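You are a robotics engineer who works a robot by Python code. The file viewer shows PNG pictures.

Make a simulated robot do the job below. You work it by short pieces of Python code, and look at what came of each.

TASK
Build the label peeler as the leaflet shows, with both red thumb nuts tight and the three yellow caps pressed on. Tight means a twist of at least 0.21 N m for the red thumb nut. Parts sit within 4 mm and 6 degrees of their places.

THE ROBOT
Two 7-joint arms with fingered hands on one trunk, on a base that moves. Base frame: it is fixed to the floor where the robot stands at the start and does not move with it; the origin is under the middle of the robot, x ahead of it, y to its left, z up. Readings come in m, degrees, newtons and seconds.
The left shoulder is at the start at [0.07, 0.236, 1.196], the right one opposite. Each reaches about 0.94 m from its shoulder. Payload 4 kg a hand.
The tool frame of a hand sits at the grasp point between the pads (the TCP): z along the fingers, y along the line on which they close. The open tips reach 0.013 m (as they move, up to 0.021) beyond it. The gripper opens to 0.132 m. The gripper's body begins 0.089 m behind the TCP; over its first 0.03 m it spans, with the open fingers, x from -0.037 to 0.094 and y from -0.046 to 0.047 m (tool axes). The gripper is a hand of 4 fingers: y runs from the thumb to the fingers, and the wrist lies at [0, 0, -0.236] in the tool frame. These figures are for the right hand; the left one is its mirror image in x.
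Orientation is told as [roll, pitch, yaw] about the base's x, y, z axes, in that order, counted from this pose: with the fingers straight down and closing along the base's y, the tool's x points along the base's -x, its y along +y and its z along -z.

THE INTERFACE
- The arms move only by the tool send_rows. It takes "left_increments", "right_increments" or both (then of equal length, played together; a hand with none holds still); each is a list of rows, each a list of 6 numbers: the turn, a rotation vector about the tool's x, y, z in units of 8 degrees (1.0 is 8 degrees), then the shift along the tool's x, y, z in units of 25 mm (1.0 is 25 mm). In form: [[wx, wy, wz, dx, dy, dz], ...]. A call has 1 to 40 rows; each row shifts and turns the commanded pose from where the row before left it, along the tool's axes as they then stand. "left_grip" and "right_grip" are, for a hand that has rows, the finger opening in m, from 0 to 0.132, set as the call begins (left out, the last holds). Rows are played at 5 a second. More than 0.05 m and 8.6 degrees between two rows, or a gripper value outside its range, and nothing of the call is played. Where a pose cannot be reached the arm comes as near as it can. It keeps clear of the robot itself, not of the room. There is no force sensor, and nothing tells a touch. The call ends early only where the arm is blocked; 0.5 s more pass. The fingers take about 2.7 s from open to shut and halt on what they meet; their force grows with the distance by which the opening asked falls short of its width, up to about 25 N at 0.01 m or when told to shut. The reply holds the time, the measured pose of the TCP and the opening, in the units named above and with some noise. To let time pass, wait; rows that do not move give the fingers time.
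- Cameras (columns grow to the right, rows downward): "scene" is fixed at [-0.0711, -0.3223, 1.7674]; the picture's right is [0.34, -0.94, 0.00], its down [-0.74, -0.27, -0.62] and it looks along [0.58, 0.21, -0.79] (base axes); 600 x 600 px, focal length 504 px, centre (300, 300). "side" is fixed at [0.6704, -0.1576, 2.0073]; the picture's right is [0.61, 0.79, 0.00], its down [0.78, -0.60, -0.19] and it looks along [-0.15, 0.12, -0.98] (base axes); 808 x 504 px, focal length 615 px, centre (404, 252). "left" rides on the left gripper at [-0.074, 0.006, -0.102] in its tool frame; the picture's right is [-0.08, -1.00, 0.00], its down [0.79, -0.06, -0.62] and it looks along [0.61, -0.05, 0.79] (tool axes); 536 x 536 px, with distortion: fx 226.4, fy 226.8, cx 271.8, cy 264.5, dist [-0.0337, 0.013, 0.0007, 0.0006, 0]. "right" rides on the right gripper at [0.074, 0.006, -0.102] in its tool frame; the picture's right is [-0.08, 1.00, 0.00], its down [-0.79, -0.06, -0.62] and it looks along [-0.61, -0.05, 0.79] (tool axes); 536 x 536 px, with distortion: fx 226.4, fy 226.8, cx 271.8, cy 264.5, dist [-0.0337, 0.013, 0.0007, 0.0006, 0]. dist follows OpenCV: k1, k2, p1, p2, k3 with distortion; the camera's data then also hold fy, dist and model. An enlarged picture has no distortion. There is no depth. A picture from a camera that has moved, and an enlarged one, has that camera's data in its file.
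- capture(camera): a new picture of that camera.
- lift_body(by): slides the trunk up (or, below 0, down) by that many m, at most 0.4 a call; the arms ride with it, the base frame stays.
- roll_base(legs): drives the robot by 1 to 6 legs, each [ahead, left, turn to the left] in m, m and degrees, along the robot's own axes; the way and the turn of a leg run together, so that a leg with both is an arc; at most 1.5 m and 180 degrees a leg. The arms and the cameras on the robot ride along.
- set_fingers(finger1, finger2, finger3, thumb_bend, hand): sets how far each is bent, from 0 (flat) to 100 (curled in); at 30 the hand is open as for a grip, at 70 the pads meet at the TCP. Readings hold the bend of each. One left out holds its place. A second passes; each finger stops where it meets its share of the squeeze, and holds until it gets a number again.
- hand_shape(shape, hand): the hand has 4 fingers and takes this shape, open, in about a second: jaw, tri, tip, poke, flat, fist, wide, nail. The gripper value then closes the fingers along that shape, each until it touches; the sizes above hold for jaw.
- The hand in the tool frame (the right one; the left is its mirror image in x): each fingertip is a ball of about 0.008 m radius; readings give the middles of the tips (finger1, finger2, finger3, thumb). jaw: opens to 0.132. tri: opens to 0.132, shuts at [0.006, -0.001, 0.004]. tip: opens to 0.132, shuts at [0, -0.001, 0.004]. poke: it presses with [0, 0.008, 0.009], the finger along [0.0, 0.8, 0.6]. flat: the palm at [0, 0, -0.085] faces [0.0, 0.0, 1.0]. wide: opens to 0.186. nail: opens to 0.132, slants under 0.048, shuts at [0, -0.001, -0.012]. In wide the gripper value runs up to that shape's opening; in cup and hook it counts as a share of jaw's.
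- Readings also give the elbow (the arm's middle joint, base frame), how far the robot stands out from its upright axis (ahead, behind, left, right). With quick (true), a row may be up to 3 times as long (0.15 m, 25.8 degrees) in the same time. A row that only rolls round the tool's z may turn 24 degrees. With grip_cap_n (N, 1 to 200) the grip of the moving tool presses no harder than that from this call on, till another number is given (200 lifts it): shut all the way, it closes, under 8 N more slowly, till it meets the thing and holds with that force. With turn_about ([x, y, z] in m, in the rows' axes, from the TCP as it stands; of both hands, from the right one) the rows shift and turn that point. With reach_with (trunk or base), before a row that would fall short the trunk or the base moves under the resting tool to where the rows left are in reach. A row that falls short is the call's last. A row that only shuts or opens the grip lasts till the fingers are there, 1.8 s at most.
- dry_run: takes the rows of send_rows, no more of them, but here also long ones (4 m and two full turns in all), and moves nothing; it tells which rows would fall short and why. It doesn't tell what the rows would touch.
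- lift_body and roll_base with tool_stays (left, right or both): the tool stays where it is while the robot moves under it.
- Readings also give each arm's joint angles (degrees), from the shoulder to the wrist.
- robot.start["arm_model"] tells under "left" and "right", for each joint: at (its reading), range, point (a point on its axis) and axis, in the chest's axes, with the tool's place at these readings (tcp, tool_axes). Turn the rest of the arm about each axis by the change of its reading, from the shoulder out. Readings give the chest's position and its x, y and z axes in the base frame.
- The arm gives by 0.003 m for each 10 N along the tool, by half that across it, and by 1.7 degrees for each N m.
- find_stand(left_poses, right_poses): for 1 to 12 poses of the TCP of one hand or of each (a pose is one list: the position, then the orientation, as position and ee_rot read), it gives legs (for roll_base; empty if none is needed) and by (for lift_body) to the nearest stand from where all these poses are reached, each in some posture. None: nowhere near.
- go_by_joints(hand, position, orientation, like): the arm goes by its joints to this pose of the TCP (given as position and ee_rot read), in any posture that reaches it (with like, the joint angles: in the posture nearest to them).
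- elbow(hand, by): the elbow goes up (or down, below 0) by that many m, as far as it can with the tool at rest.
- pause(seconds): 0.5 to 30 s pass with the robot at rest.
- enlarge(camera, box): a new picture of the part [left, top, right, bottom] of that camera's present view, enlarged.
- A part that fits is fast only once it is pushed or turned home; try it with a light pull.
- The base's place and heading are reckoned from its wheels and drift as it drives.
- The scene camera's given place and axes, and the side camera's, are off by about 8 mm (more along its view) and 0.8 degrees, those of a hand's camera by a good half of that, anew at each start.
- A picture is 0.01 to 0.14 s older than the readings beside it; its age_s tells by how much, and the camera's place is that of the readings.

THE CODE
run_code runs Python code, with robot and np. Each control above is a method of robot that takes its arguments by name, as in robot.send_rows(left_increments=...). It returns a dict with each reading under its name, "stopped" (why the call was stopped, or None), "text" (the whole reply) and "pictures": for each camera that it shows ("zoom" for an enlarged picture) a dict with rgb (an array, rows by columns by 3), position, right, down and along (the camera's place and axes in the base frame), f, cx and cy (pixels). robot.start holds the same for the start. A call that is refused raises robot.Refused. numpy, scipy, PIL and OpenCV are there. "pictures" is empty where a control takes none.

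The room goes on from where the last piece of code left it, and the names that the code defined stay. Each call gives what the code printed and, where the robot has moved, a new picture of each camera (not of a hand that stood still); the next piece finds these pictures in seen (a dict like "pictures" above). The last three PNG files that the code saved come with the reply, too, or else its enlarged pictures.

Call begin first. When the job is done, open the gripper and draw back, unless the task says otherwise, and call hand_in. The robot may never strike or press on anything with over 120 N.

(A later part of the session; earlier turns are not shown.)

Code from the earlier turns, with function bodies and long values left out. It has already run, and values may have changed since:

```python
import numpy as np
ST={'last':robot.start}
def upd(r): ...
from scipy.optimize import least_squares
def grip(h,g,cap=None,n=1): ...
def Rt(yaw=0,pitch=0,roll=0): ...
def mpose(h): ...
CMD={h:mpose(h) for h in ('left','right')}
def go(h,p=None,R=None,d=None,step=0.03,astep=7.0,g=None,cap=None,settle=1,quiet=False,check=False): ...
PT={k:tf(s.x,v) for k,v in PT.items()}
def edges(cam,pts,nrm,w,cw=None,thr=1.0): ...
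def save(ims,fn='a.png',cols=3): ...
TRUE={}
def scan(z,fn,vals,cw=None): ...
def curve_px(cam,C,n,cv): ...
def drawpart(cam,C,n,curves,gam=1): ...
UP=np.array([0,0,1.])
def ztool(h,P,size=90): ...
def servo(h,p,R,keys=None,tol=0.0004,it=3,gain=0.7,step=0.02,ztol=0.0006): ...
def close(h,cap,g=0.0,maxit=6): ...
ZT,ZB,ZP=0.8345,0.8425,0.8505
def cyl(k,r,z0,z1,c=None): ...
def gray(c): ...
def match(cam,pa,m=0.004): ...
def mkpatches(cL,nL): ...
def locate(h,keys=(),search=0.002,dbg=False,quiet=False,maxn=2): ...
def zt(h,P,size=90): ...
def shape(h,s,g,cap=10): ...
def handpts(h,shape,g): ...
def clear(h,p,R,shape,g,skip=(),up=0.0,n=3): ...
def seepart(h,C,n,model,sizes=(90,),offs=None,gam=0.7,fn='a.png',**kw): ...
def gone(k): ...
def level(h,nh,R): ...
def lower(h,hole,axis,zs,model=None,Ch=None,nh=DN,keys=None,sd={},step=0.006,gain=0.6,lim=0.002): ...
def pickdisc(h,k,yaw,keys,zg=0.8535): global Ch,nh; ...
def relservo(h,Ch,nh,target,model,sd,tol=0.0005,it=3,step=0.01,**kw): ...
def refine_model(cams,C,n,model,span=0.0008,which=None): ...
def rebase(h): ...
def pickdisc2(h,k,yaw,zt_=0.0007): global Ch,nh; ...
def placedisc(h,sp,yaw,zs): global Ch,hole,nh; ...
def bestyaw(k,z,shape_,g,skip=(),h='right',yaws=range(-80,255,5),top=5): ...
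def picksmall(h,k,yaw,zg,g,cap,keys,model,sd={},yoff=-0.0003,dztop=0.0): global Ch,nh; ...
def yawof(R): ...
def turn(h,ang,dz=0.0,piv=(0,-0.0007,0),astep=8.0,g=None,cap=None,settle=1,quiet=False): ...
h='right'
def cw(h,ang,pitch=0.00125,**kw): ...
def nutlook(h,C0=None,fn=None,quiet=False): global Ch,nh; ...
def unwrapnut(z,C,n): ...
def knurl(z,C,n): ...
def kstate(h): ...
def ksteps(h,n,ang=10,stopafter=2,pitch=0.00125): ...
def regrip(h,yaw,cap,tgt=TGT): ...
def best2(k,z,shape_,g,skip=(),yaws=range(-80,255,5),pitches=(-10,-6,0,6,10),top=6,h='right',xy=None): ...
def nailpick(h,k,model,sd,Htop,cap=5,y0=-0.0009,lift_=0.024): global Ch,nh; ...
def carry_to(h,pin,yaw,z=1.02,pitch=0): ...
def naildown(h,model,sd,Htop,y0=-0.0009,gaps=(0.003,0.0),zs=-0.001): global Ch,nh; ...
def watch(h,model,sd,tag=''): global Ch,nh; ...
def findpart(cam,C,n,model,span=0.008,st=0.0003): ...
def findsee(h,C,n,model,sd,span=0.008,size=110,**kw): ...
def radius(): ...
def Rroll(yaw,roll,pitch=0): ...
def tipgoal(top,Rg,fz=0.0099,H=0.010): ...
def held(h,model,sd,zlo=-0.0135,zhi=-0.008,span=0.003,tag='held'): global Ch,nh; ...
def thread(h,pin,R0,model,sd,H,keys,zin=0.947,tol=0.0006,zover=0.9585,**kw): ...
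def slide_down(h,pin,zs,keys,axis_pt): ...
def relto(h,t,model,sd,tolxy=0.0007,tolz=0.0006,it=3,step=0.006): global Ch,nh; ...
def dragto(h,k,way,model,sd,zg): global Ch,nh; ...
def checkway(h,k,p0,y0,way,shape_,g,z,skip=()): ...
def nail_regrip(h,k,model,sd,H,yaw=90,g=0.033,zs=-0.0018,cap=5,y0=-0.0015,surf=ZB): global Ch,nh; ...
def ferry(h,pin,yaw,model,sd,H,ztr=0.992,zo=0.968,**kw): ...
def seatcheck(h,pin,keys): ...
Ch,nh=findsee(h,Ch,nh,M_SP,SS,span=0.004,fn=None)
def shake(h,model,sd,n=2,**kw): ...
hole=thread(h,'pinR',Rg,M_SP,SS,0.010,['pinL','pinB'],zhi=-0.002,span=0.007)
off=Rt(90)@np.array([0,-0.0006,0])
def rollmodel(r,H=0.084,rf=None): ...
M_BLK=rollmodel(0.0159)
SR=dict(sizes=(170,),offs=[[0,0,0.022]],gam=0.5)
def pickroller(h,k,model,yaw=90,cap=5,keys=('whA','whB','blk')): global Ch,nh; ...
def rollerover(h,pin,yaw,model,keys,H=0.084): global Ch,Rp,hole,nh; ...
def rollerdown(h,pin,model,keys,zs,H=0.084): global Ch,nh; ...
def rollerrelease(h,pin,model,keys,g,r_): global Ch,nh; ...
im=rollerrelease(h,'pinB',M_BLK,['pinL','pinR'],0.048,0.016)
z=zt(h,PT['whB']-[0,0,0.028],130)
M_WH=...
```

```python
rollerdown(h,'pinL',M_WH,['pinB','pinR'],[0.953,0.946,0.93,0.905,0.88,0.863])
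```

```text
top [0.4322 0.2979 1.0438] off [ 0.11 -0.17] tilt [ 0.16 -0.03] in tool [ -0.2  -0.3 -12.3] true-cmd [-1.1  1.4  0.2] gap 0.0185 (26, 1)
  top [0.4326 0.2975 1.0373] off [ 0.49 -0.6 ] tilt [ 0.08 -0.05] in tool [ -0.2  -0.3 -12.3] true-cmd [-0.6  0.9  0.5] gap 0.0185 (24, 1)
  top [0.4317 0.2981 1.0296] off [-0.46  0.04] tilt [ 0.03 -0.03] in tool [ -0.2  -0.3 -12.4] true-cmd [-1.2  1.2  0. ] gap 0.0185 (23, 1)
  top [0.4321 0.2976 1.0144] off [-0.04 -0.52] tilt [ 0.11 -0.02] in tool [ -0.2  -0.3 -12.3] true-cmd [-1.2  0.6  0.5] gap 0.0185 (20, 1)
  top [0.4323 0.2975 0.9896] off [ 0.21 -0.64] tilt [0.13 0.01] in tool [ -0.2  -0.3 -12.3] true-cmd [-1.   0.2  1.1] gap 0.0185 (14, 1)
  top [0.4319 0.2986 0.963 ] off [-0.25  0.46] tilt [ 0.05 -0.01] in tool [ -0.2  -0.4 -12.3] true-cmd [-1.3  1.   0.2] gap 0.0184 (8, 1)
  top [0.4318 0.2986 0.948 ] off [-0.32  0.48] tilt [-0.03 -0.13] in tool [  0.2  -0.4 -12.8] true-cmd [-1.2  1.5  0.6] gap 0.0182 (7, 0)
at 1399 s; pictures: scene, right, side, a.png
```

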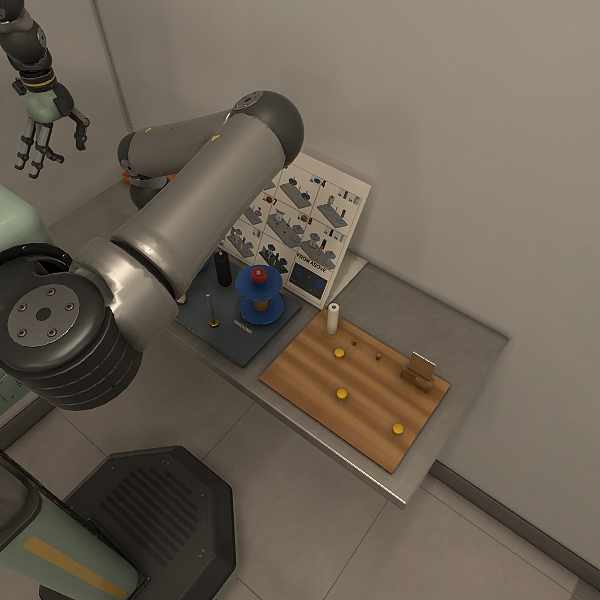

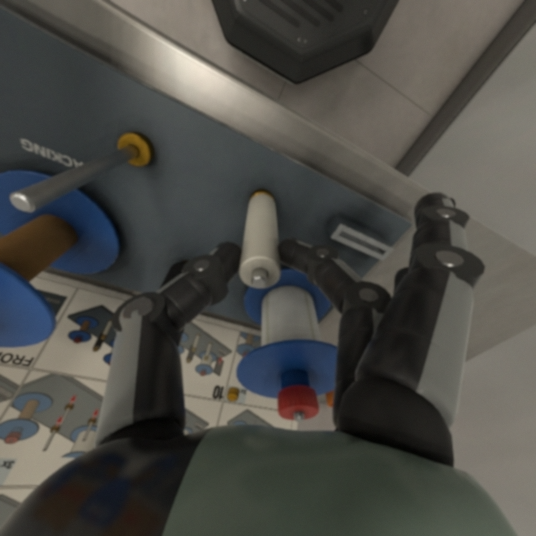

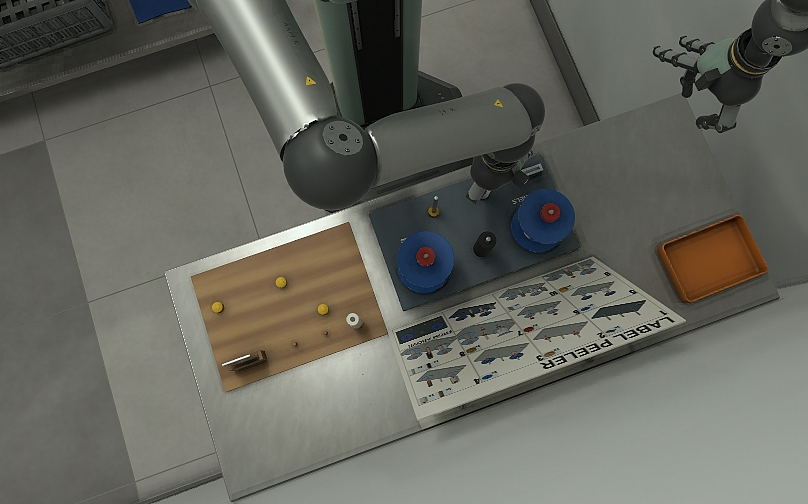

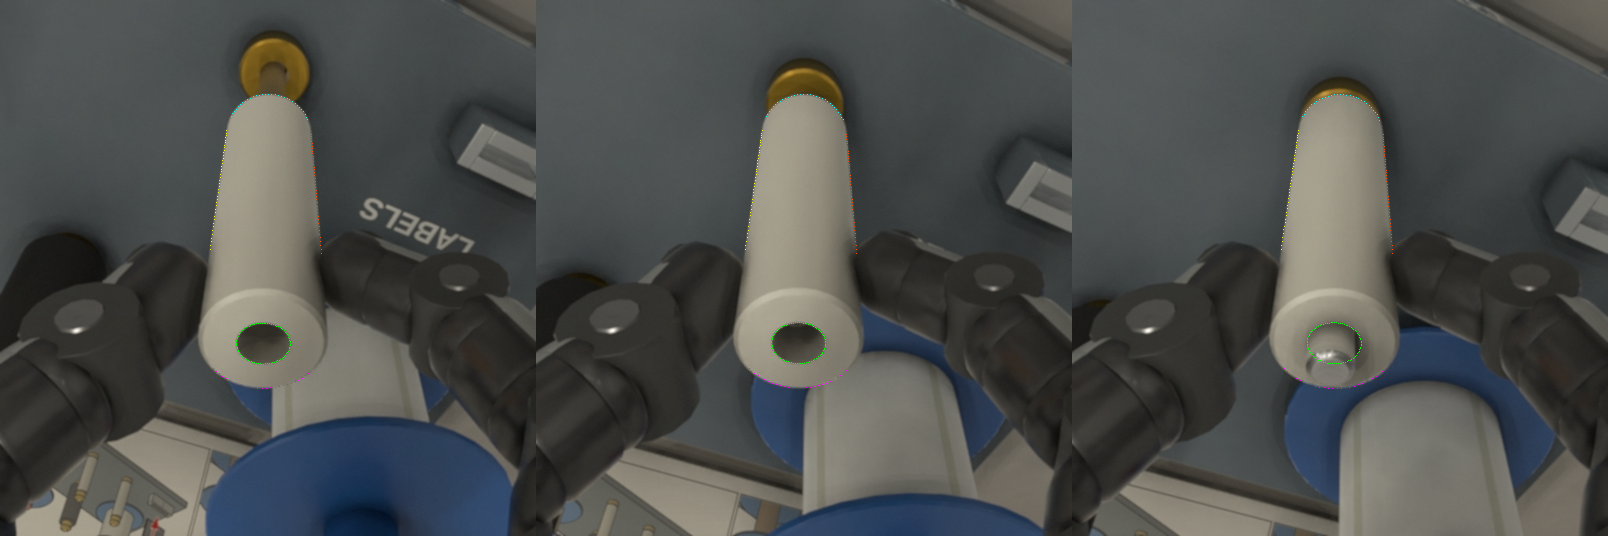

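```python
im=rollerrelease(h,'pinL',M_WH,['pinB','pinR'],0.038,0.011)
print([(y,clear(h,np.r_[PT['pinR'][:2],0.9325],Rt(y),'tip',0.038,skip=('pinR','spcpinR'),up=0.1,n=1)[0]) for y in range(0,150,10)])
go(h,[0.52,0.05,1.03],Rt(90),check=True,settle=0,quiet=True,g=0.038,cap=10)
go(h,[0.5774,-0.0138,0.99],Rt(90),check=True,settle=2,quiet=True)
locate(h,['whA'],maxn=3); rebase(h)
servo(h,np.r_[(PT['whA']-off)[:2],0.945],Rt(90),keys=['whA'],tol=0.0007,step=0.015)
pickroller(h,'whA',M_WH,cap=4,keys=('whA',))
cyl('pegA',0.0045,ZB,ZB+0.015,PT['whA'])
```

```text
part C [  0.13  -0.58 -12.47] n [-0.0085  0.0212 -0.9997] inl [0.74, 0.94, 1.0, 1.0] rms 0.29 sd [0.24 0.07 0.23] [0.13 0.07]
seated top [0.4318 0.2984 0.9448]
[(0, ('rolpinL', 2.2)), (10, ('rolpinL', -10.4)), (20, ('rolpinL', -6.5)), (30, ('rolpinL', 8.7)), (40, ('uRf', 13.6)), (50, ('uRf', 11.3)), (60, ('uRf', 10.7)), (70, ('uRf', 11.7)), (80, ('uRf', 14.3)), (90, ('uRf', 18.2)), (100, ('uRf', 23.4)), (110, ('uRf', 29.2)), (120, ('uRf', 35.6)), (130, ('uRf', 41.7)), (140, ('uRf', 47.7))]
  loc 13 ['whA'] true [ 0.5778 -0.0132  0.9885] true-cmd [ 0.41  0.57 -1.49] [-0.22  0.19 -0.23] sd [0.06 0.07 0.18] res 2.2
  servo err mm [-0.39  0.12  0.06] n (7, 1) tries 2 true-cmd [-1.1  0.3  0.8] [ 0.07 -0.2   0.23]
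  servo err mm [0.06 0.01 0.12] n (5, 1) tries 2 true-cmd [-0.3  1.3  1.5] [ 0.19 -0.06  0.19]
exp [ -0.03  -0.55 -11.9 ] [-0.0033 -0.0011 -1.    ]
  part C [ -0.07  -0.53 -11.89] n [-0.0013 -0.0024 -1.    ] inl [1.0, 0.96, 1.0, 1.0, 1.0] rms 0.22 sd [0.18 0.04 0.21] [0.09 0.04]
  closed after 4 gap 0.0164 [[0.0235, 0.0866, -0.0012], [-0.0002, 0.0162, 0.0052], [-0.0223, 0.0872, 0.0003], [-0.0004, -0.0205, 0.0035]]
  part C [ -0.08  -0.95 -11.94] n [-0.0026 -0.0002 -1.    ] inl [1.0, 1.0, 1.0, 1.0, 0.95] rms 0.22 sd [0.18 0.04 0.21] [0.09 0.04]
  part C [ -0.14  -0.77 -11.78] n [-0.0021  0.011  -0.9999] inl [1.0, 0.93, 1.0, 1.0, 0.95] rms 0.21 sd [0.18 0.04 0.2 ] [0.09 0.04]
at 1418 s; pictures: scene, right, side, a.png
```

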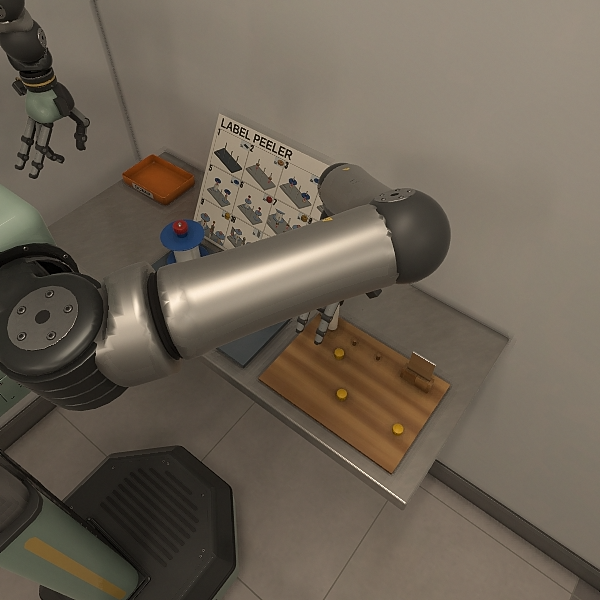

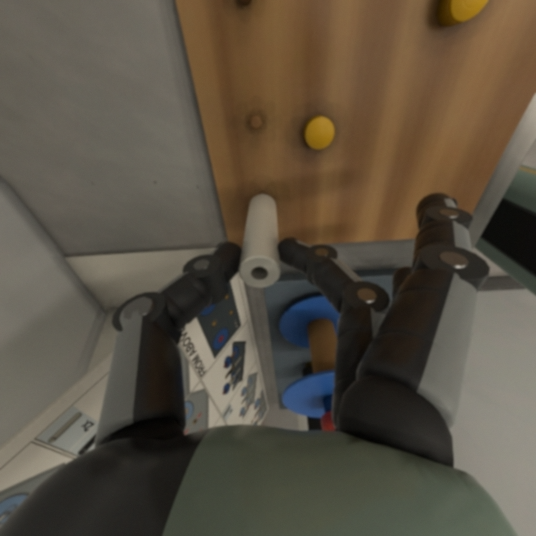

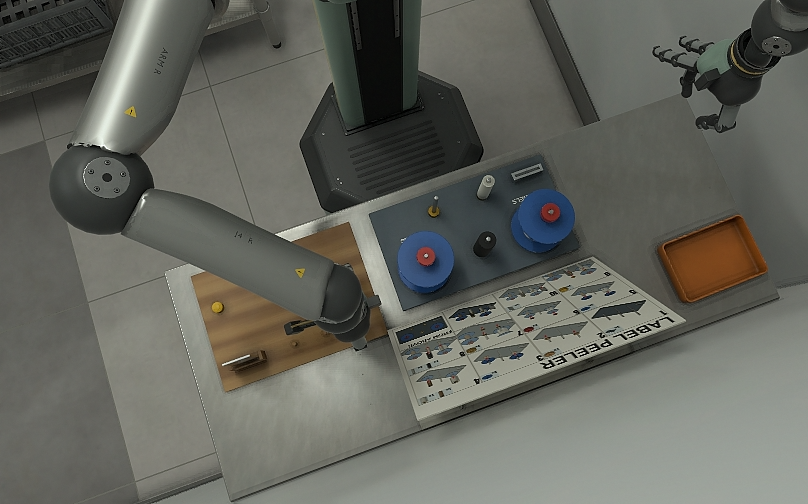

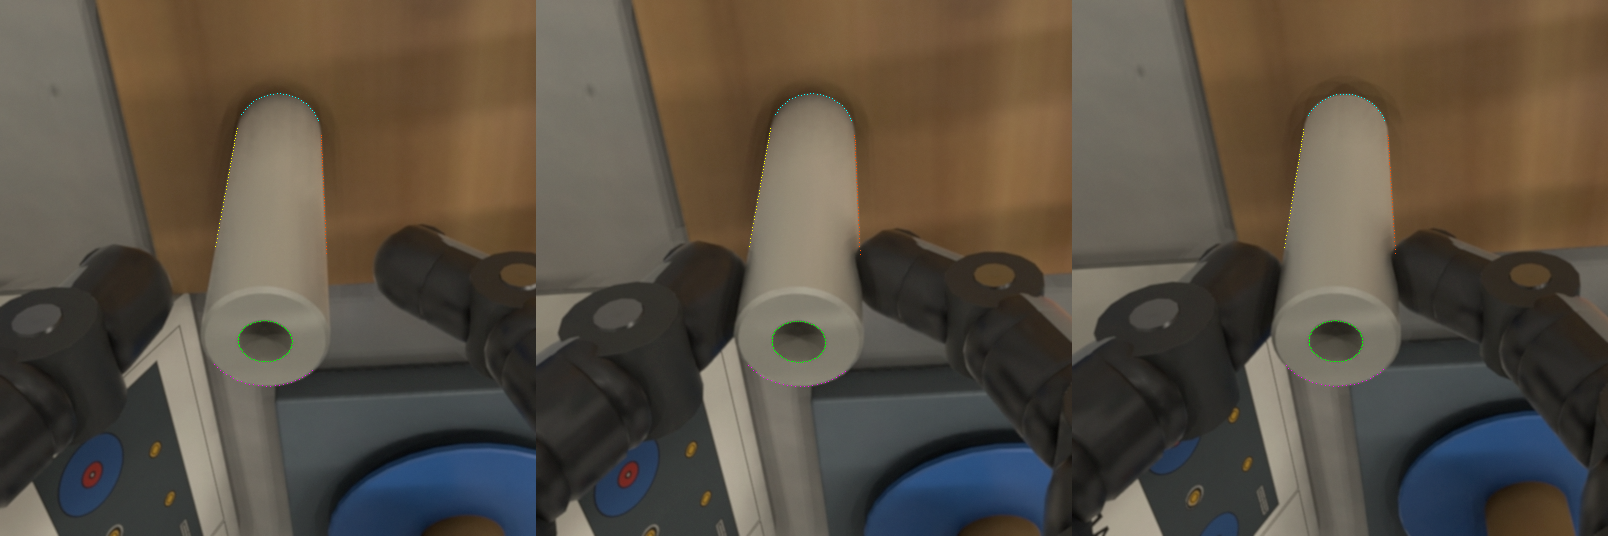

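```python
rollerover(h,'pinR',80,M_WH,['pinL','pinB'])
p,R=TRUE[h]; assert np.linalg.norm((p+R@hole-PT['pinR'])[:2])<0.001
rollerdown(h,'pinR',M_WH,['pinL','pinB'],[0.953,0.946,0.93,0.905,0.88,0.863])
```

```text
loc 18 [] true [0.4294 0.1971 1.0467] true-cmd [-1.26 -1.08  1.74] [0.08 0.2  0.09] sd [0.19 0.21 0.28] res 1.9
  part C [ -0.3   -0.79 -11.7 ] n [-0.0022  0.0138 -0.9999] inl [1.0, 0.96, 1.0, 1.0, 0.9] rms 0.23 sd [0.18 0.04 0.21] [0.09 0.04]
  over: err mm [ 0.23  0.76 -0.16] n (16, 0) true-cmd [-0.2  0.6 -0.2] [ 0.12 -0.32  0.02]
  over: err mm [-0.19  0.75 -0.08] n (16, 0) true-cmd [-0.3  1.3 -0.3] [ 0.13 -0.29  0.03]
  over: err mm [ 0.12 -0.38  0.35] n (17, 0) true-cmd [-0.2  0.9  0.1] [ 0.15 -0.26  0.06]
  part C [ -0.33  -0.79 -11.7 ] n [-0.0039  0.014  -0.9999] inl [1.0, 0.7, 1.0, 1.0, 0.93] rms 0.26 sd [0.19 0.04 0.22] [0.09 0.04]
hole off [ 0.11 -0.49  6.42] tilt [-0.25 -0.06]
  top [0.4304 0.1976 1.0439] off [-0.26 -0.59] tilt [-0.25 -0.06] in tool [ -0.3  -0.8 -11.7] true-cmd [-0.2  0.9  0.1] gap 0.0163 (17, 0)
  top [0.4309 0.1974 1.0371] off [ 0.27 -0.82] tilt [-0.24  0.04] in tool [ -0.4  -0.8 -11.7] true-cmd [0.2 0.3 0.2] gap 0.0163 (17, 0)
  top [0.4305 0.1983 1.0292] off [-0.19  0.08] tilt [-0.22 -0.11] in tool [ -0.2  -0.8 -11.8] true-cmd [-0.1  0.8 -0.7] gap 0.0163 (15, 0)
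  top [0.43   0.1985 1.0141] off [-0.61  0.28] tilt [-0.19 -0.  ] in tool [ -0.3  -0.8 -11.8] true-cmd [-0.6  1.  -0.6] gap 0.0163 (13, 1)
  top [0.431  0.1988 0.99  ] off [0.33 0.61] tilt [-0.12  0.6 ] in tool [ -0.5  -0.8 -11.7] true-cmd [-0.1  1.3  0.4] gap 0.0163 (9, 0)
  top [0.43   0.1979 0.963 ] off [-0.69 -0.28] tilt [-0.24  0.32] in tool [ -0.4  -0.8 -11.8] true-cmd [-0.9  0.9 -0.6] gap 0.0163 (6, 0)
  top [0.4307 0.1982 0.9483] off [ 0.03 -0.03] tilt [-0.32 -0.05] in tool [  0.3  -0.6 -12.4] true-cmd [-0.3  1.7  0.1] gap 0.0163 (7, 0)
at 1433 s; pictures: scene, right, side, a.png
```

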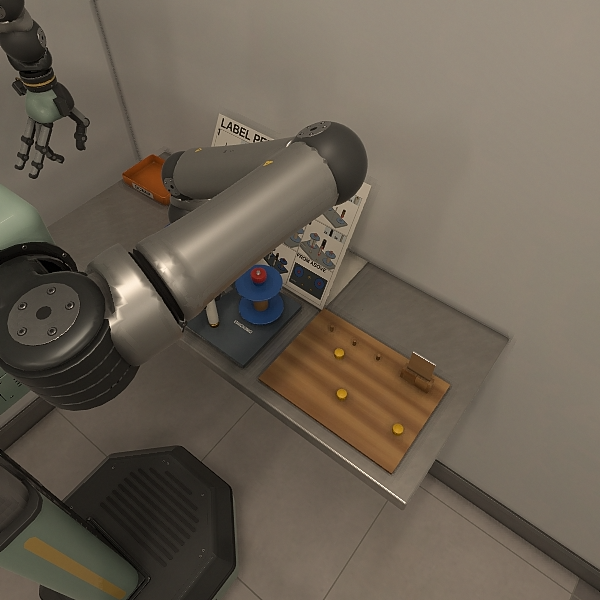

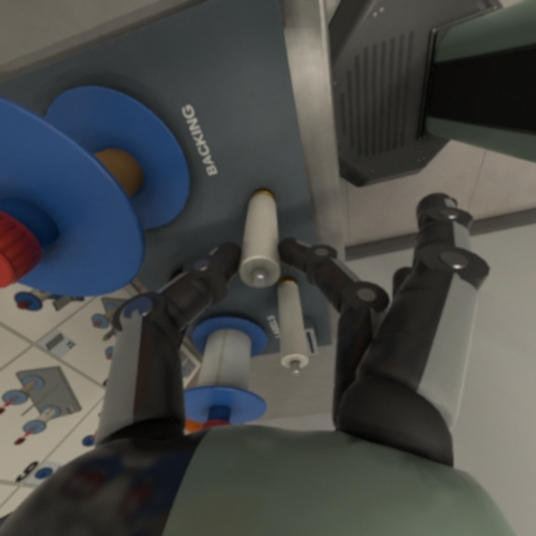

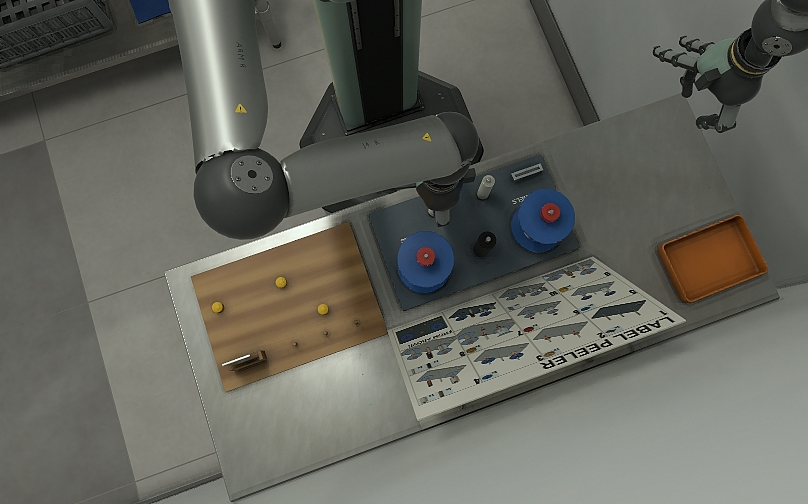

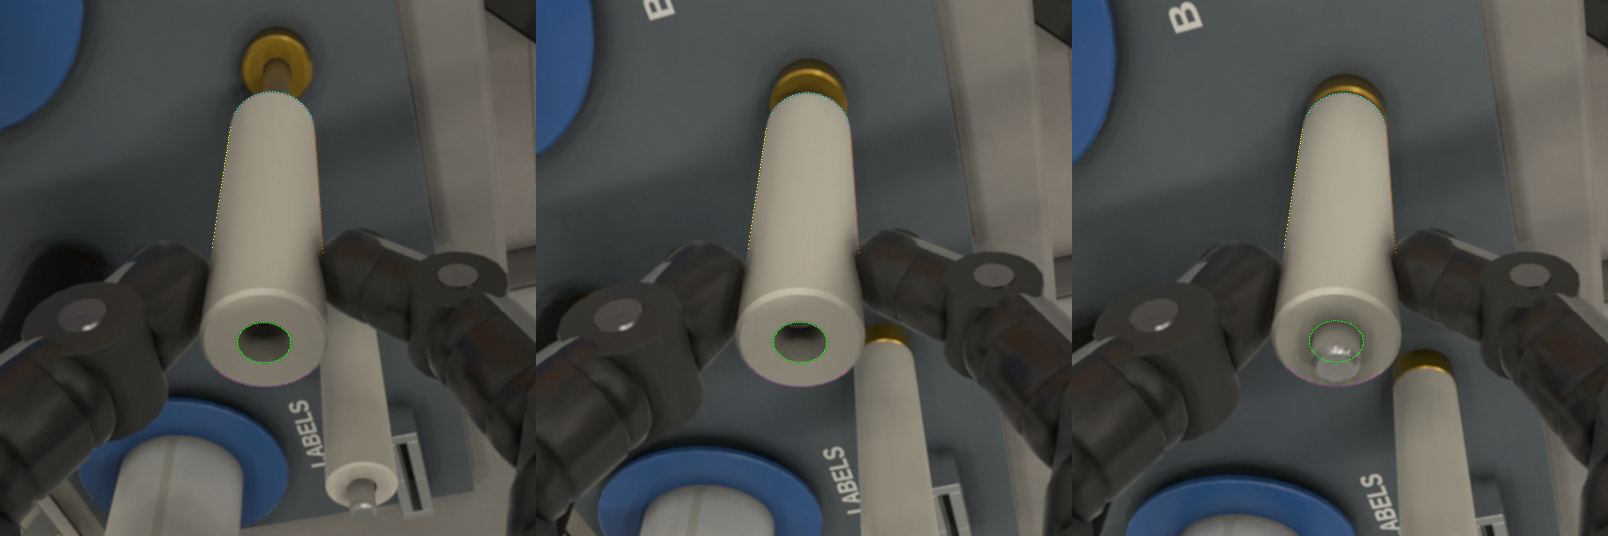

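```python
r=upd(robot.pause(seconds=0.5)); print(r['t'], r['right_finger_gap'], r['right_shape'], mpose('right')[0], CMD['right'][0])
p,R=locate(h,['pinL','pinB'])
Ch,nh=seepart(h,Ch,nh,M_WH[1:],**SR); print('top',p+R@Ch)
```

```text
1433.7 0.0162 tip [0.4299 0.1983 0.9351] [0.4303 0.197  0.9358]
  loc 7 [] true [0.43   0.1987 0.936 ] true-cmd [-0.31  1.7   0.2 ] [ 0.1  -0.21  0.04] sd [0.15 0.15 0.25] res 1.4
  part C [  0.04  -0.67 -12.11] n [-0.006   0.0155 -0.9999] inl [1.0, 1.0, 1.0, 0.97] rms 0.22 sd [0.32 0.09 0.31] [0.17 0.08]
top [0.4308 0.1985 0.9481]
at 1434 s; pictures: scene, side, a.png
```

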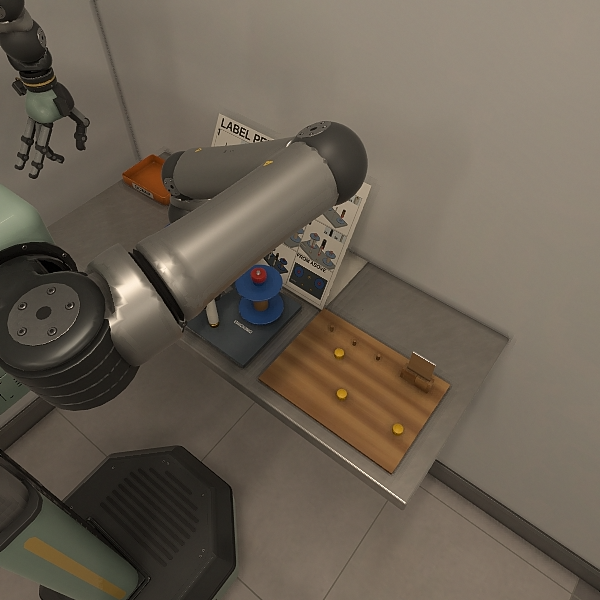

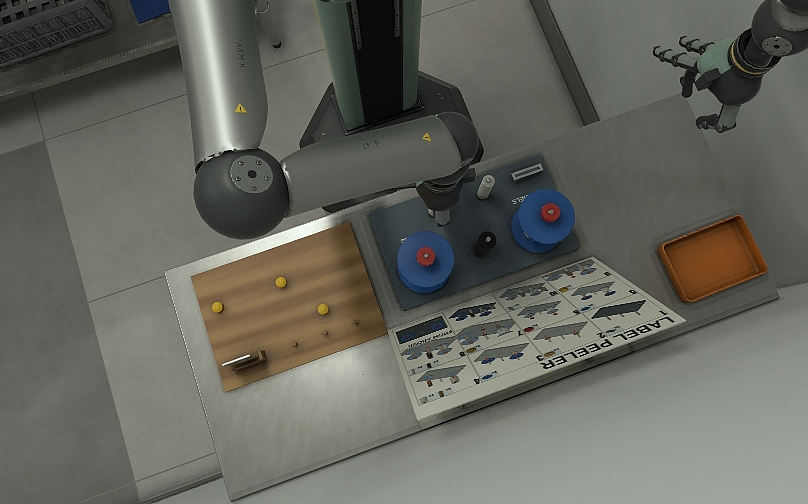

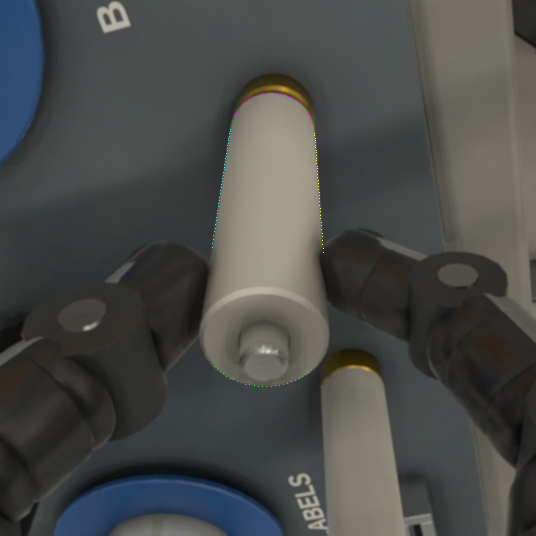

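```python
im=rollerrelease(h,'pinR',M_WH,['pinL','pinB'],0.038,0.011)
CV=[]
go(h,[0.50,-0.02,1.0],Rt(20),check=True,settle=0,quiet=True)
go(h,[0.52,-0.0627,0.93],Rt(20),check=True,settle=2,quiet=True); locate(h,[]); rebase(h)
CV.append(zt(h,PT['capA']-[0,0,0.006],50))
go(h,[0.5334,-0.0627,0.885],Rt(50),check=True,settle=2,quiet=True,step=0.015); locate(h,[])
CV.append(zt(h,PT['capA']-[0,0,0.006],55))
go(h,[0.5334,-0.13,0.885],Rt(80),check=True,settle=2,quiet=True,step=0.015); locate(h,[])
CV.append(zt(h,PT['capA']-[0,0,0.006],45))
save([c['rgb'] for c in CV])
```

```text
part C [ -0.11  -1.19 -13.28] n [-0.0066  0.0103 -0.9999] inl [0.67, 0.62, 1.0, 1.0] rms 0.28 sd [0.24 0.08 0.23] [0.14 0.07]
seated top [0.431  0.1983 0.9451]
  loc 4 [] true [ 0.5205 -0.0637  0.9305] true-cmd [ 0.48 -1.04  0.49] [-0.22  0.11  0.03] sd [0.57 0.67 0.36] res 1.3
  loc 1 [] true [ 0.5327 -0.0633  0.8862] true-cmd [-0.71 -0.6   1.23] [0.13 0.06 0.15] sd [0.55 0.82 0.47] res 0.0
  loc 0 [] true [ 0.5326 -0.1294  0.8848] true-cmd [-0.81  0.65 -0.22] [ 0.35 -0.13 -0.21] sd [1. 1. 1.] res -1.0
at 1446 s; pictures: scene, right, side, a.png
```

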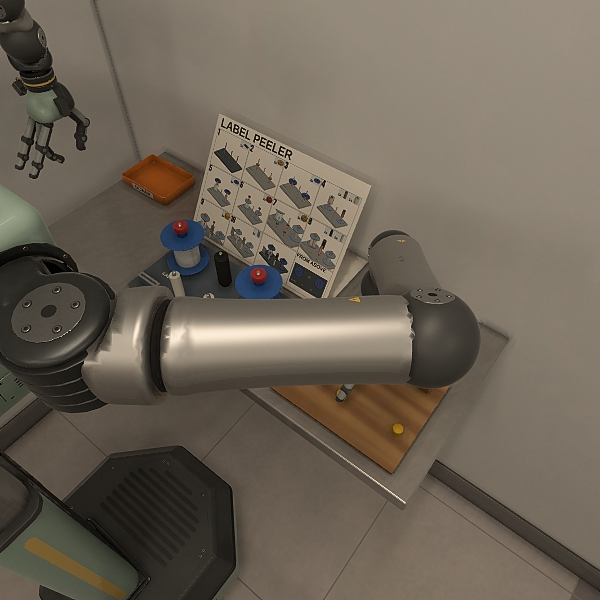

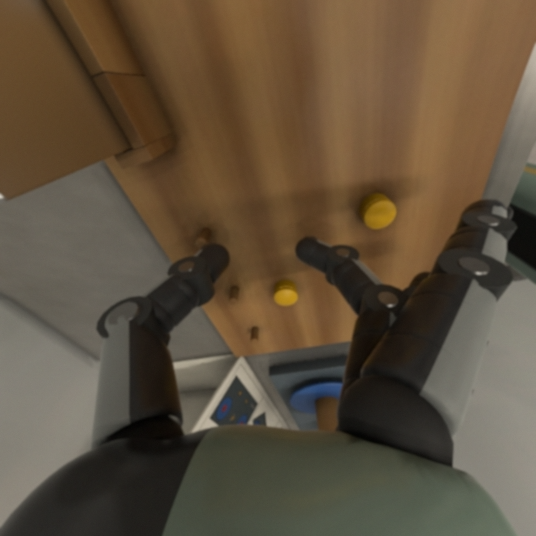

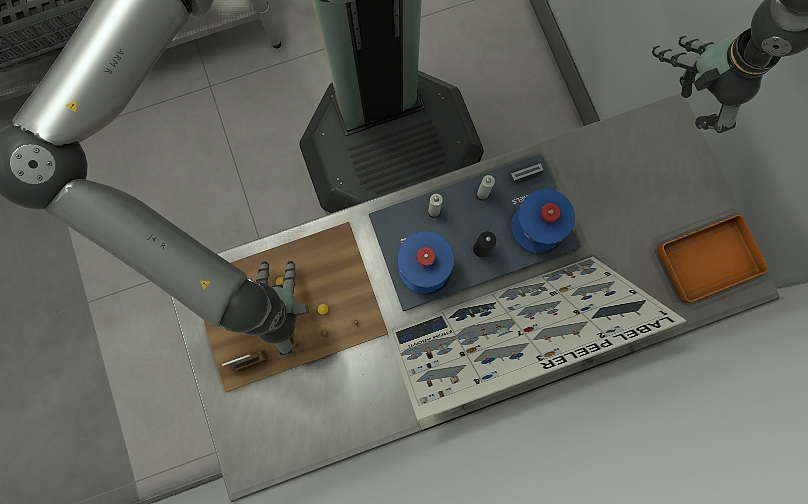

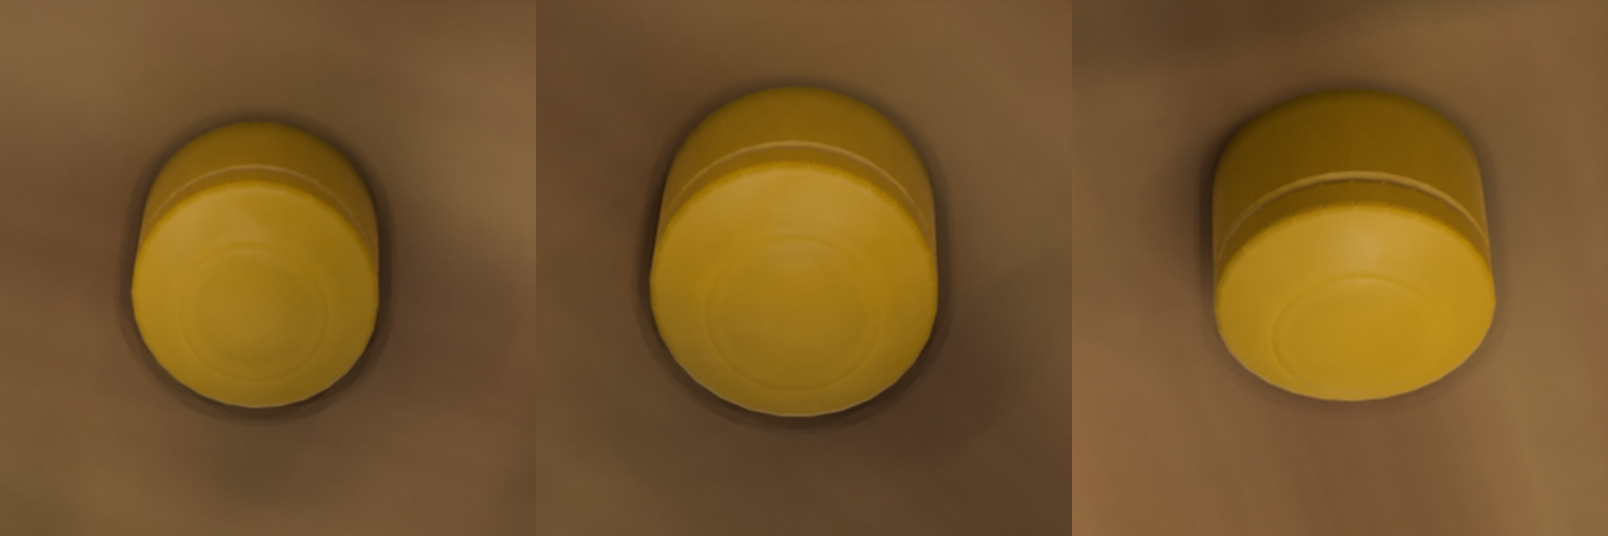

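```python
cwy=[-0.3,-0.6,0.7]
def capmodel(r,hf,rf=None,hg=None):
    return [('c',r,0,-70,70,cwy),('c',rf or r,hf,105,255,cwy),('l',r,0.002,0.008,1,cwy),('l',r,0.002,0.008,-1,cwy)]
res=[]
for z in CV:
    B=np.r_[PT['capA'][:2],ZB]; r_,hf=0.0103,0.012
    B=findpart(z,B,UP,capmodel(r_,hf),0.003)
    for w in (14,8,5,3,3):
        M=capmodel(r_,hf); E=[edges(z,*curve_px(z,B,UP,cv),w,cv[-1],0.8) for cv in M]
        def f(x):
            out=[]
            for cv,(e,ok,_) in zip(capmodel(r_+x[2],hf+x[3]),E):
                p_,nr=curve_px(z,B+[x[0],x[1],0],UP,cv); out.append(((e-p_)*nr).sum(1)[ok])
            return np.concatenate(out)
        s=least_squares(f,np.zeros(4),x_scale=1e-3,loss='soft_l1'); B=B+[s.x[0],s.x[1],0]; r_+=s.x[2]; hf+=s.x[3]
    print(np.round(B,4),'r %.2f hf %.2f rms %.2f'%(r_*1e3,hf*1e3,np.std(s.fun)))
    tn=np.arctan2(*(z['position']-B)[[1,0]])+np.radians(np.linspace(-45,45,19))
    print('  near-side lines',scan(z,lambda hh:(B+[0,0,hh],r_,tn),np.arange(0.005,0.015,0.0001),cw=[-.33,-.33,-.33]),scan(z,lambda hh:(B+[0,0,hh],r_,tn),np.arange(0.005,0.015,0.0001),cw=[.33,.33,.33]))
    res.append(drawpart(z,B,UP,capmodel(r_,hf)+[('c',0.006,0.0138,0,356,None)],0.8))
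save(res)
```

```text
[ 0.5332 -0.0636  0.8425] r 10.01 hf 11.81 rms 0.25
  near-side lines [(0.0085, 8.2), (0.0119, 7.6), (0.0129, 6.9)] [(0.0094, 6.0), (0.0148, 0.2), (0.0063, -0.2)]
[ 0.5328 -0.0638  0.8425] r 10.04 hf 11.86 rms 0.27
  near-side lines [(0.0085, 12.3), (0.0129, 7.5), (0.0118, 6.9)] [(0.0093, 9.2), (0.0142, 0.2), (0.0109, -0.1)]
[ 0.5325 -0.0637  0.8425] r 10.00 hf 11.82 rms 0.30
  near-side lines [(0.0085, 16.5), (0.0119, 10.7), (0.0124, 6.8)] [(0.0092, 14.0), (0.0063, -0.0), (0.0106, -0.0)]
at 1446 s; pictures: a.png
```

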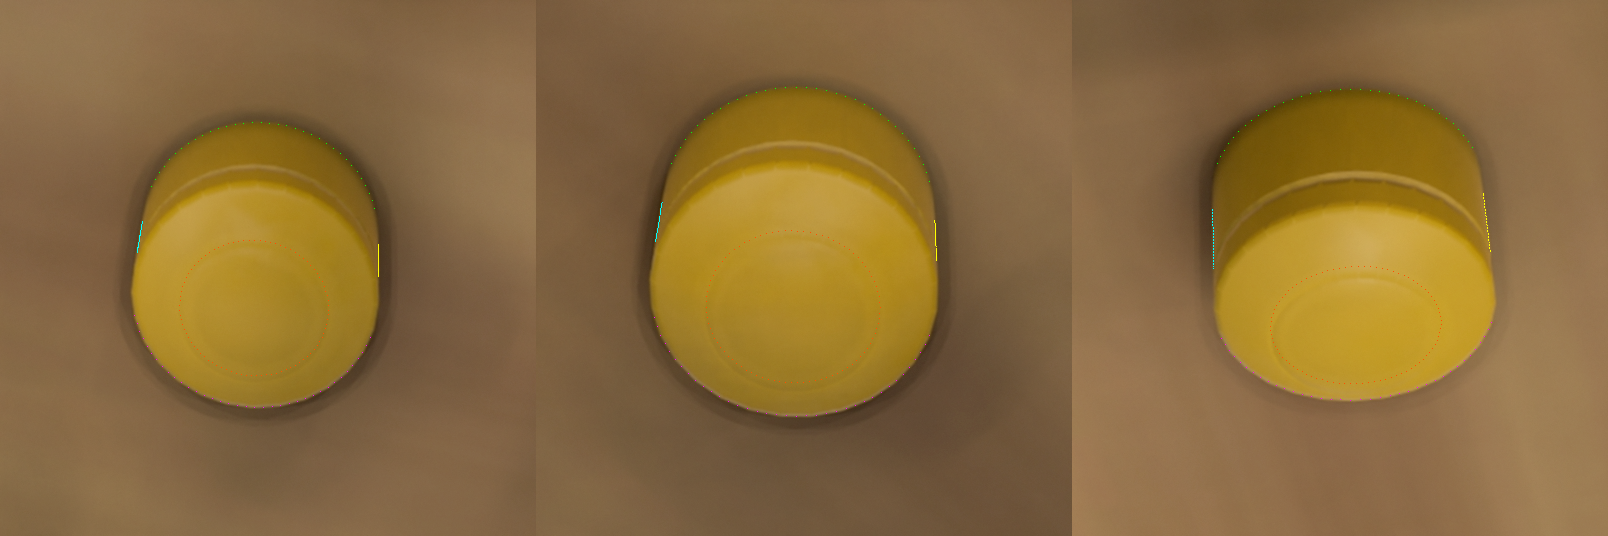

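```python
HC=0.01183; cwg=[-.33,-.33,-.33]
M_CAPO=[('c',0.010,-HC,-70,70,cwy),('c',0.010,0,105,255,cwy),('c',0.010,0.0085-HC,-55,55,cwg),('l',0.010,-0.010,-0.003,1,cwy),('l',0.010,-0.010,-0.003,-1,cwy)]
M_CAP=[('c',0.010,-HC,-58,58,cwy),('c',0.010,0,128,232,cwy),('c',0.010,0.0085-HC,-50,50,cwg)]
SK=dict(sizes=(62,),spv=[0.01,0.01,0.01],st=0.03)
PT['capA']=np.array([0.5330,-0.0637,ZB+HC]); PT['capB'][2]=ZB+HC; PT['capC'][2]=ZB+HC
for k in ('capA','capB','capC'): bestyaw(k,ZB+0.0145,'tip',0.034,top=6)
def overcap(h,k,yaw,g=0.034):
    global Ch,nh
    Rg=Rroll(yaw,0); off=Rg@np.array([0,-0.0008,0]); xy=(PT[k]-off)[:2]
    go(h,[xy[0],xy[1],max(CMD[h][0][2],0.90)],Rg,check=True,settle=0,quiet=True,g=g,cap=10,step=0.025)
    go(h,[xy[0],xy[1],0.882],Rg,settle=2,quiet=True,step=0.02)
    pm,Rm=mpose(h); CMD[h]=(pm,CMD[h][1])
    Ch,nh=findsee(h,Rm.T@(PT[k]-pm),Rm.T@UP,M_CAPO,dict(SK,st=0.003),span=0.004,size=80,fn=None)
    relto(h,[0,-0.0008,0.007],M_CAPO,SK); relto(h,[0,-0.0008,0.0143-HC],M_CAPO,SK)
    z=ztool(h,Ch,62); refine_model([z],Ch,nh,M_CAP)
    print('open-model',end=''); Ch,nh=seepart(h,Ch,nh,M_CAPO,fn=None,**SK); print('held-model',end=''); seepart(h,Ch,nh,M_CAP,fn=None,**SK); print('true up',np.round(mpose(h)[1].T@UP,4))
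    return ST['ims'][0]
ims=[overcap(h,'capA',15)]
```

```text
capA tip [(10, [('pegK', 27.5), ('plate', 29.1)]), (5, [('pegA', 27.2), ('pegK', 29.8)]), (15, [('pegK', 25.3), ('plate', 29.1)]), (20, [('pegK', 23.0), ('plate', 29.8)]), (170, [('pegB', 21.8), ('holder', 22.1)]), (0, [('pegA', 21.4), ('plate', 31.3)])]
capB tip [(30, [('holder', 75.5), ('capC', 75.9)]), (35, [('holder', 72.9), ('capC', 78.2)]), (40, [('holder', 70.7), ('capA', 77.5)]), (25, [('capA', 69.9), ('capC', 73.7)]), (45, [('holder', 69.1), ('capA', 75.3)]), (50, [('holder', 68.1), ('capA', 72.9)])]
capC tip [(140, [('peel', 57.4), ('holder', 62.3)]), (145, [('peel', 57.0), ('holder', 65.3)]), (135, [('peel', 56.9), ('holder', 59.4)]), (130, [('peel', 56.7), ('holder', 56.8)]), (55, [('holder', 56.4), ('peel', 56.8)]), (125, [('holder', 54.4), ('peel', 56.8)])]
  part C [-1.69 -1.37 27.72] n [ 0.0008  0.001  -1.    ] inl [1.0, 1.0, 0.74, 1.0, 1.0] rms 0.26 sd [0.05 0.02 0.09] [0.12 0.13]
  relto [ 0.  -0.8  7. ] got [ 0.4 -1.   6.8] mpose-cmd [ 0.2 -0.7 -0.7]
  relto [ 0.  -0.8  2.5] got [ 0.5 -0.8  3.1] mpose-cmd [ 0.9 -0.   0.5]
  curve 0 ('c', 0.01, -0.01183) delta mm [0.01]
  curve 1 ('c', 0.01, 0) delta mm [0.01]
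  curve 2 ('c', 0.01, -0.0033299999999999996) delta mm [-0.01]
open-model  part C [ 0.48 -0.78  3.06] n [ 0.0014  0.0014 -1.    ] inl [1.0, 1.0, 0.78, 1.0, 1.0] rms 0.28 sd [0.04 0.02 0.07] [0.14 0.18]
held-model  part C [ 0.53 -0.77  2.98] n [-0.0003  0.0013 -1.    ] inl [1.0, 1.0, 0.8] rms 0.22 sd [0.06 0.04 0.1 ] [0.15 0.29]
true up [ 0.      0.0017 -1.    ]
at 1453 s; pictures: scene, right, side, 4610_zoom.png, 4612_zoom.png, 4614_zoom.png
```

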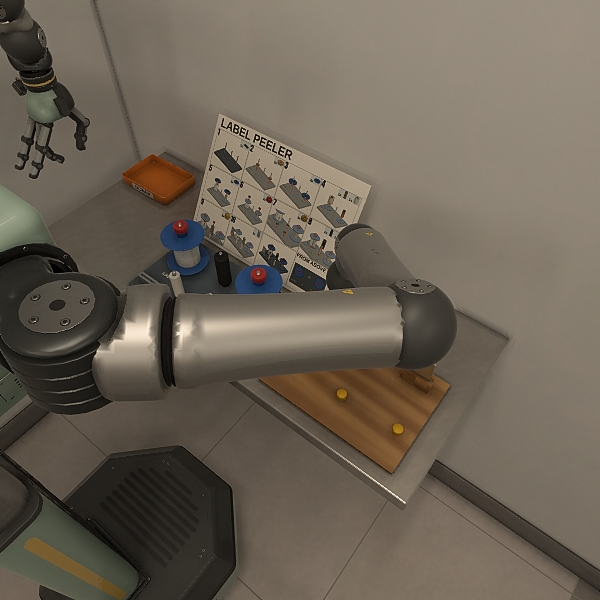

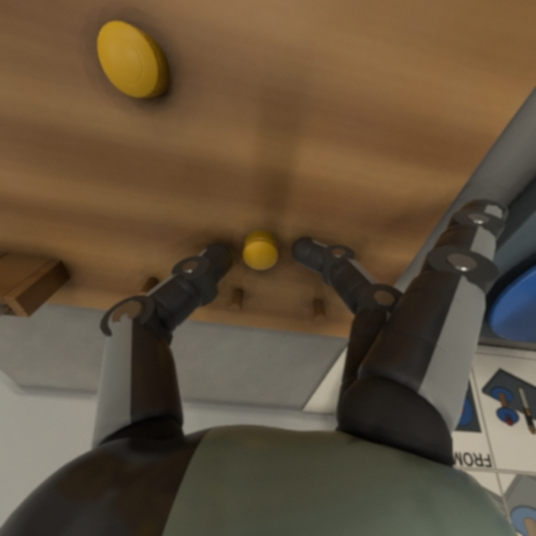

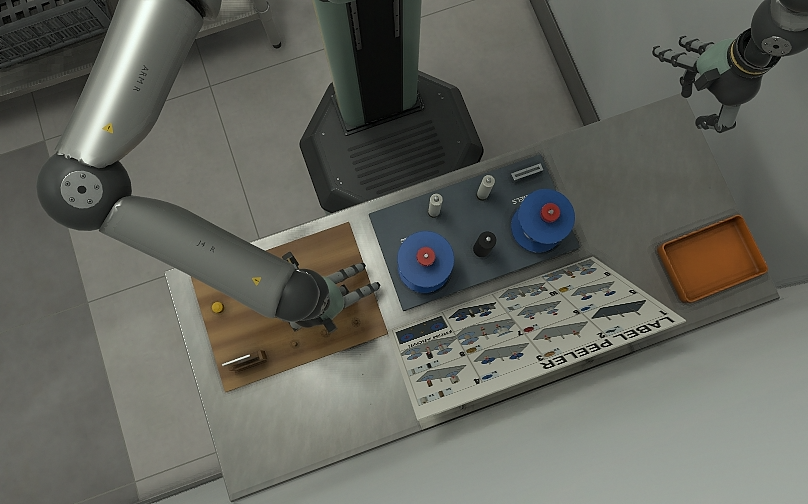

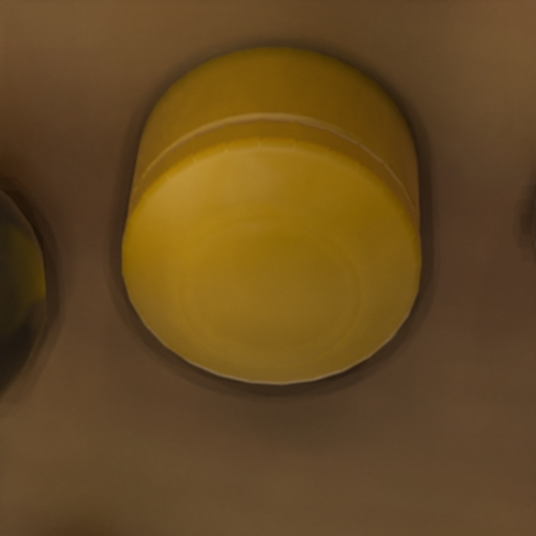

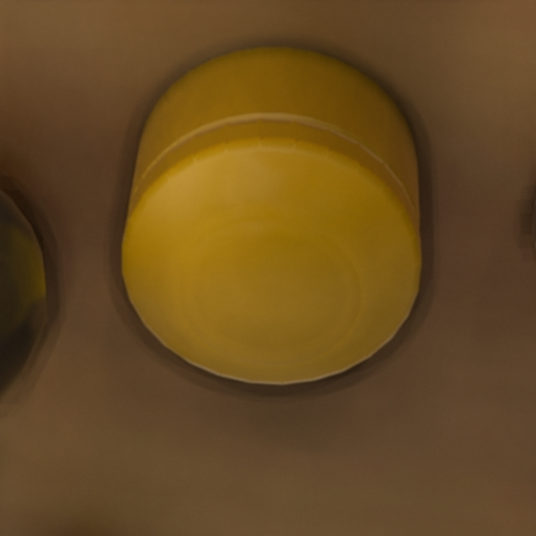

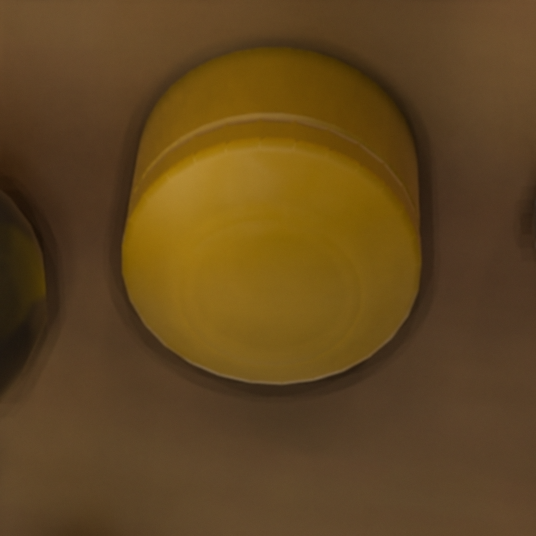

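```python
relto(h,[0,-0.0008,0.0019],M_CAPO,SK,tolxy=0.0004,tolz=0.0005)
KW=dict(zlo=-0.001,zhi=0.0042)
close(h,2); ims=[held(h,M_CAP,SK,**KW)]; print(ST['last']['right_bend'])
go(h,d=[0,0,0.005],settle=1,quiet=True); ims.append(held(h,M_CAP,SK,**KW))
ims.append(shake(h,M_CAP,SK,5,**KW)); save(ims)
```

```text
relto [ 0.  -0.8  1.9] got [ 0.4 -0.9  2.8] mpose-cmd [0.9 1.1 2.1]
  closed after 4 gap 0.017 [[0.0228, 0.0944, -0.0074], [0.0004, 0.0128, 0.0042], [-0.0235, 0.0947, -0.0059], [-0.0007, -0.0205, 0.0047]]
  held t1458.7 C [ 0.52 -2.67  2.78] tilt [-0.36  0.74] gap 0.017
[9.0, 67.0, 10.0, 63.0]
  held t1459.5 C [ 0.53 -1.69  2.96] tilt [-0.38  1.61] gap 0.0159
  held t1463.4 C [ 0.57 -1.63  2.87] tilt [-0.4   1.69] gap 0.0159
  held t1467.2 C [ 0.54 -1.58  2.9 ] tilt [-0.26  1.9 ] gap 0.0159
  held t1471.4 C [ 0.58 -1.55  2.84] tilt [-0.36  1.93] gap 0.0159
  held t1475.7 C [ 0.55 -1.58  2.88] tilt [-0.37  1.78] gap 0.0159
  held t1479.6 C [ 0.59 -1.54  2.83] tilt [-0.38  1.94] gap 0.0159
at 1480 s; pictures: scene, right, side, a.png
```

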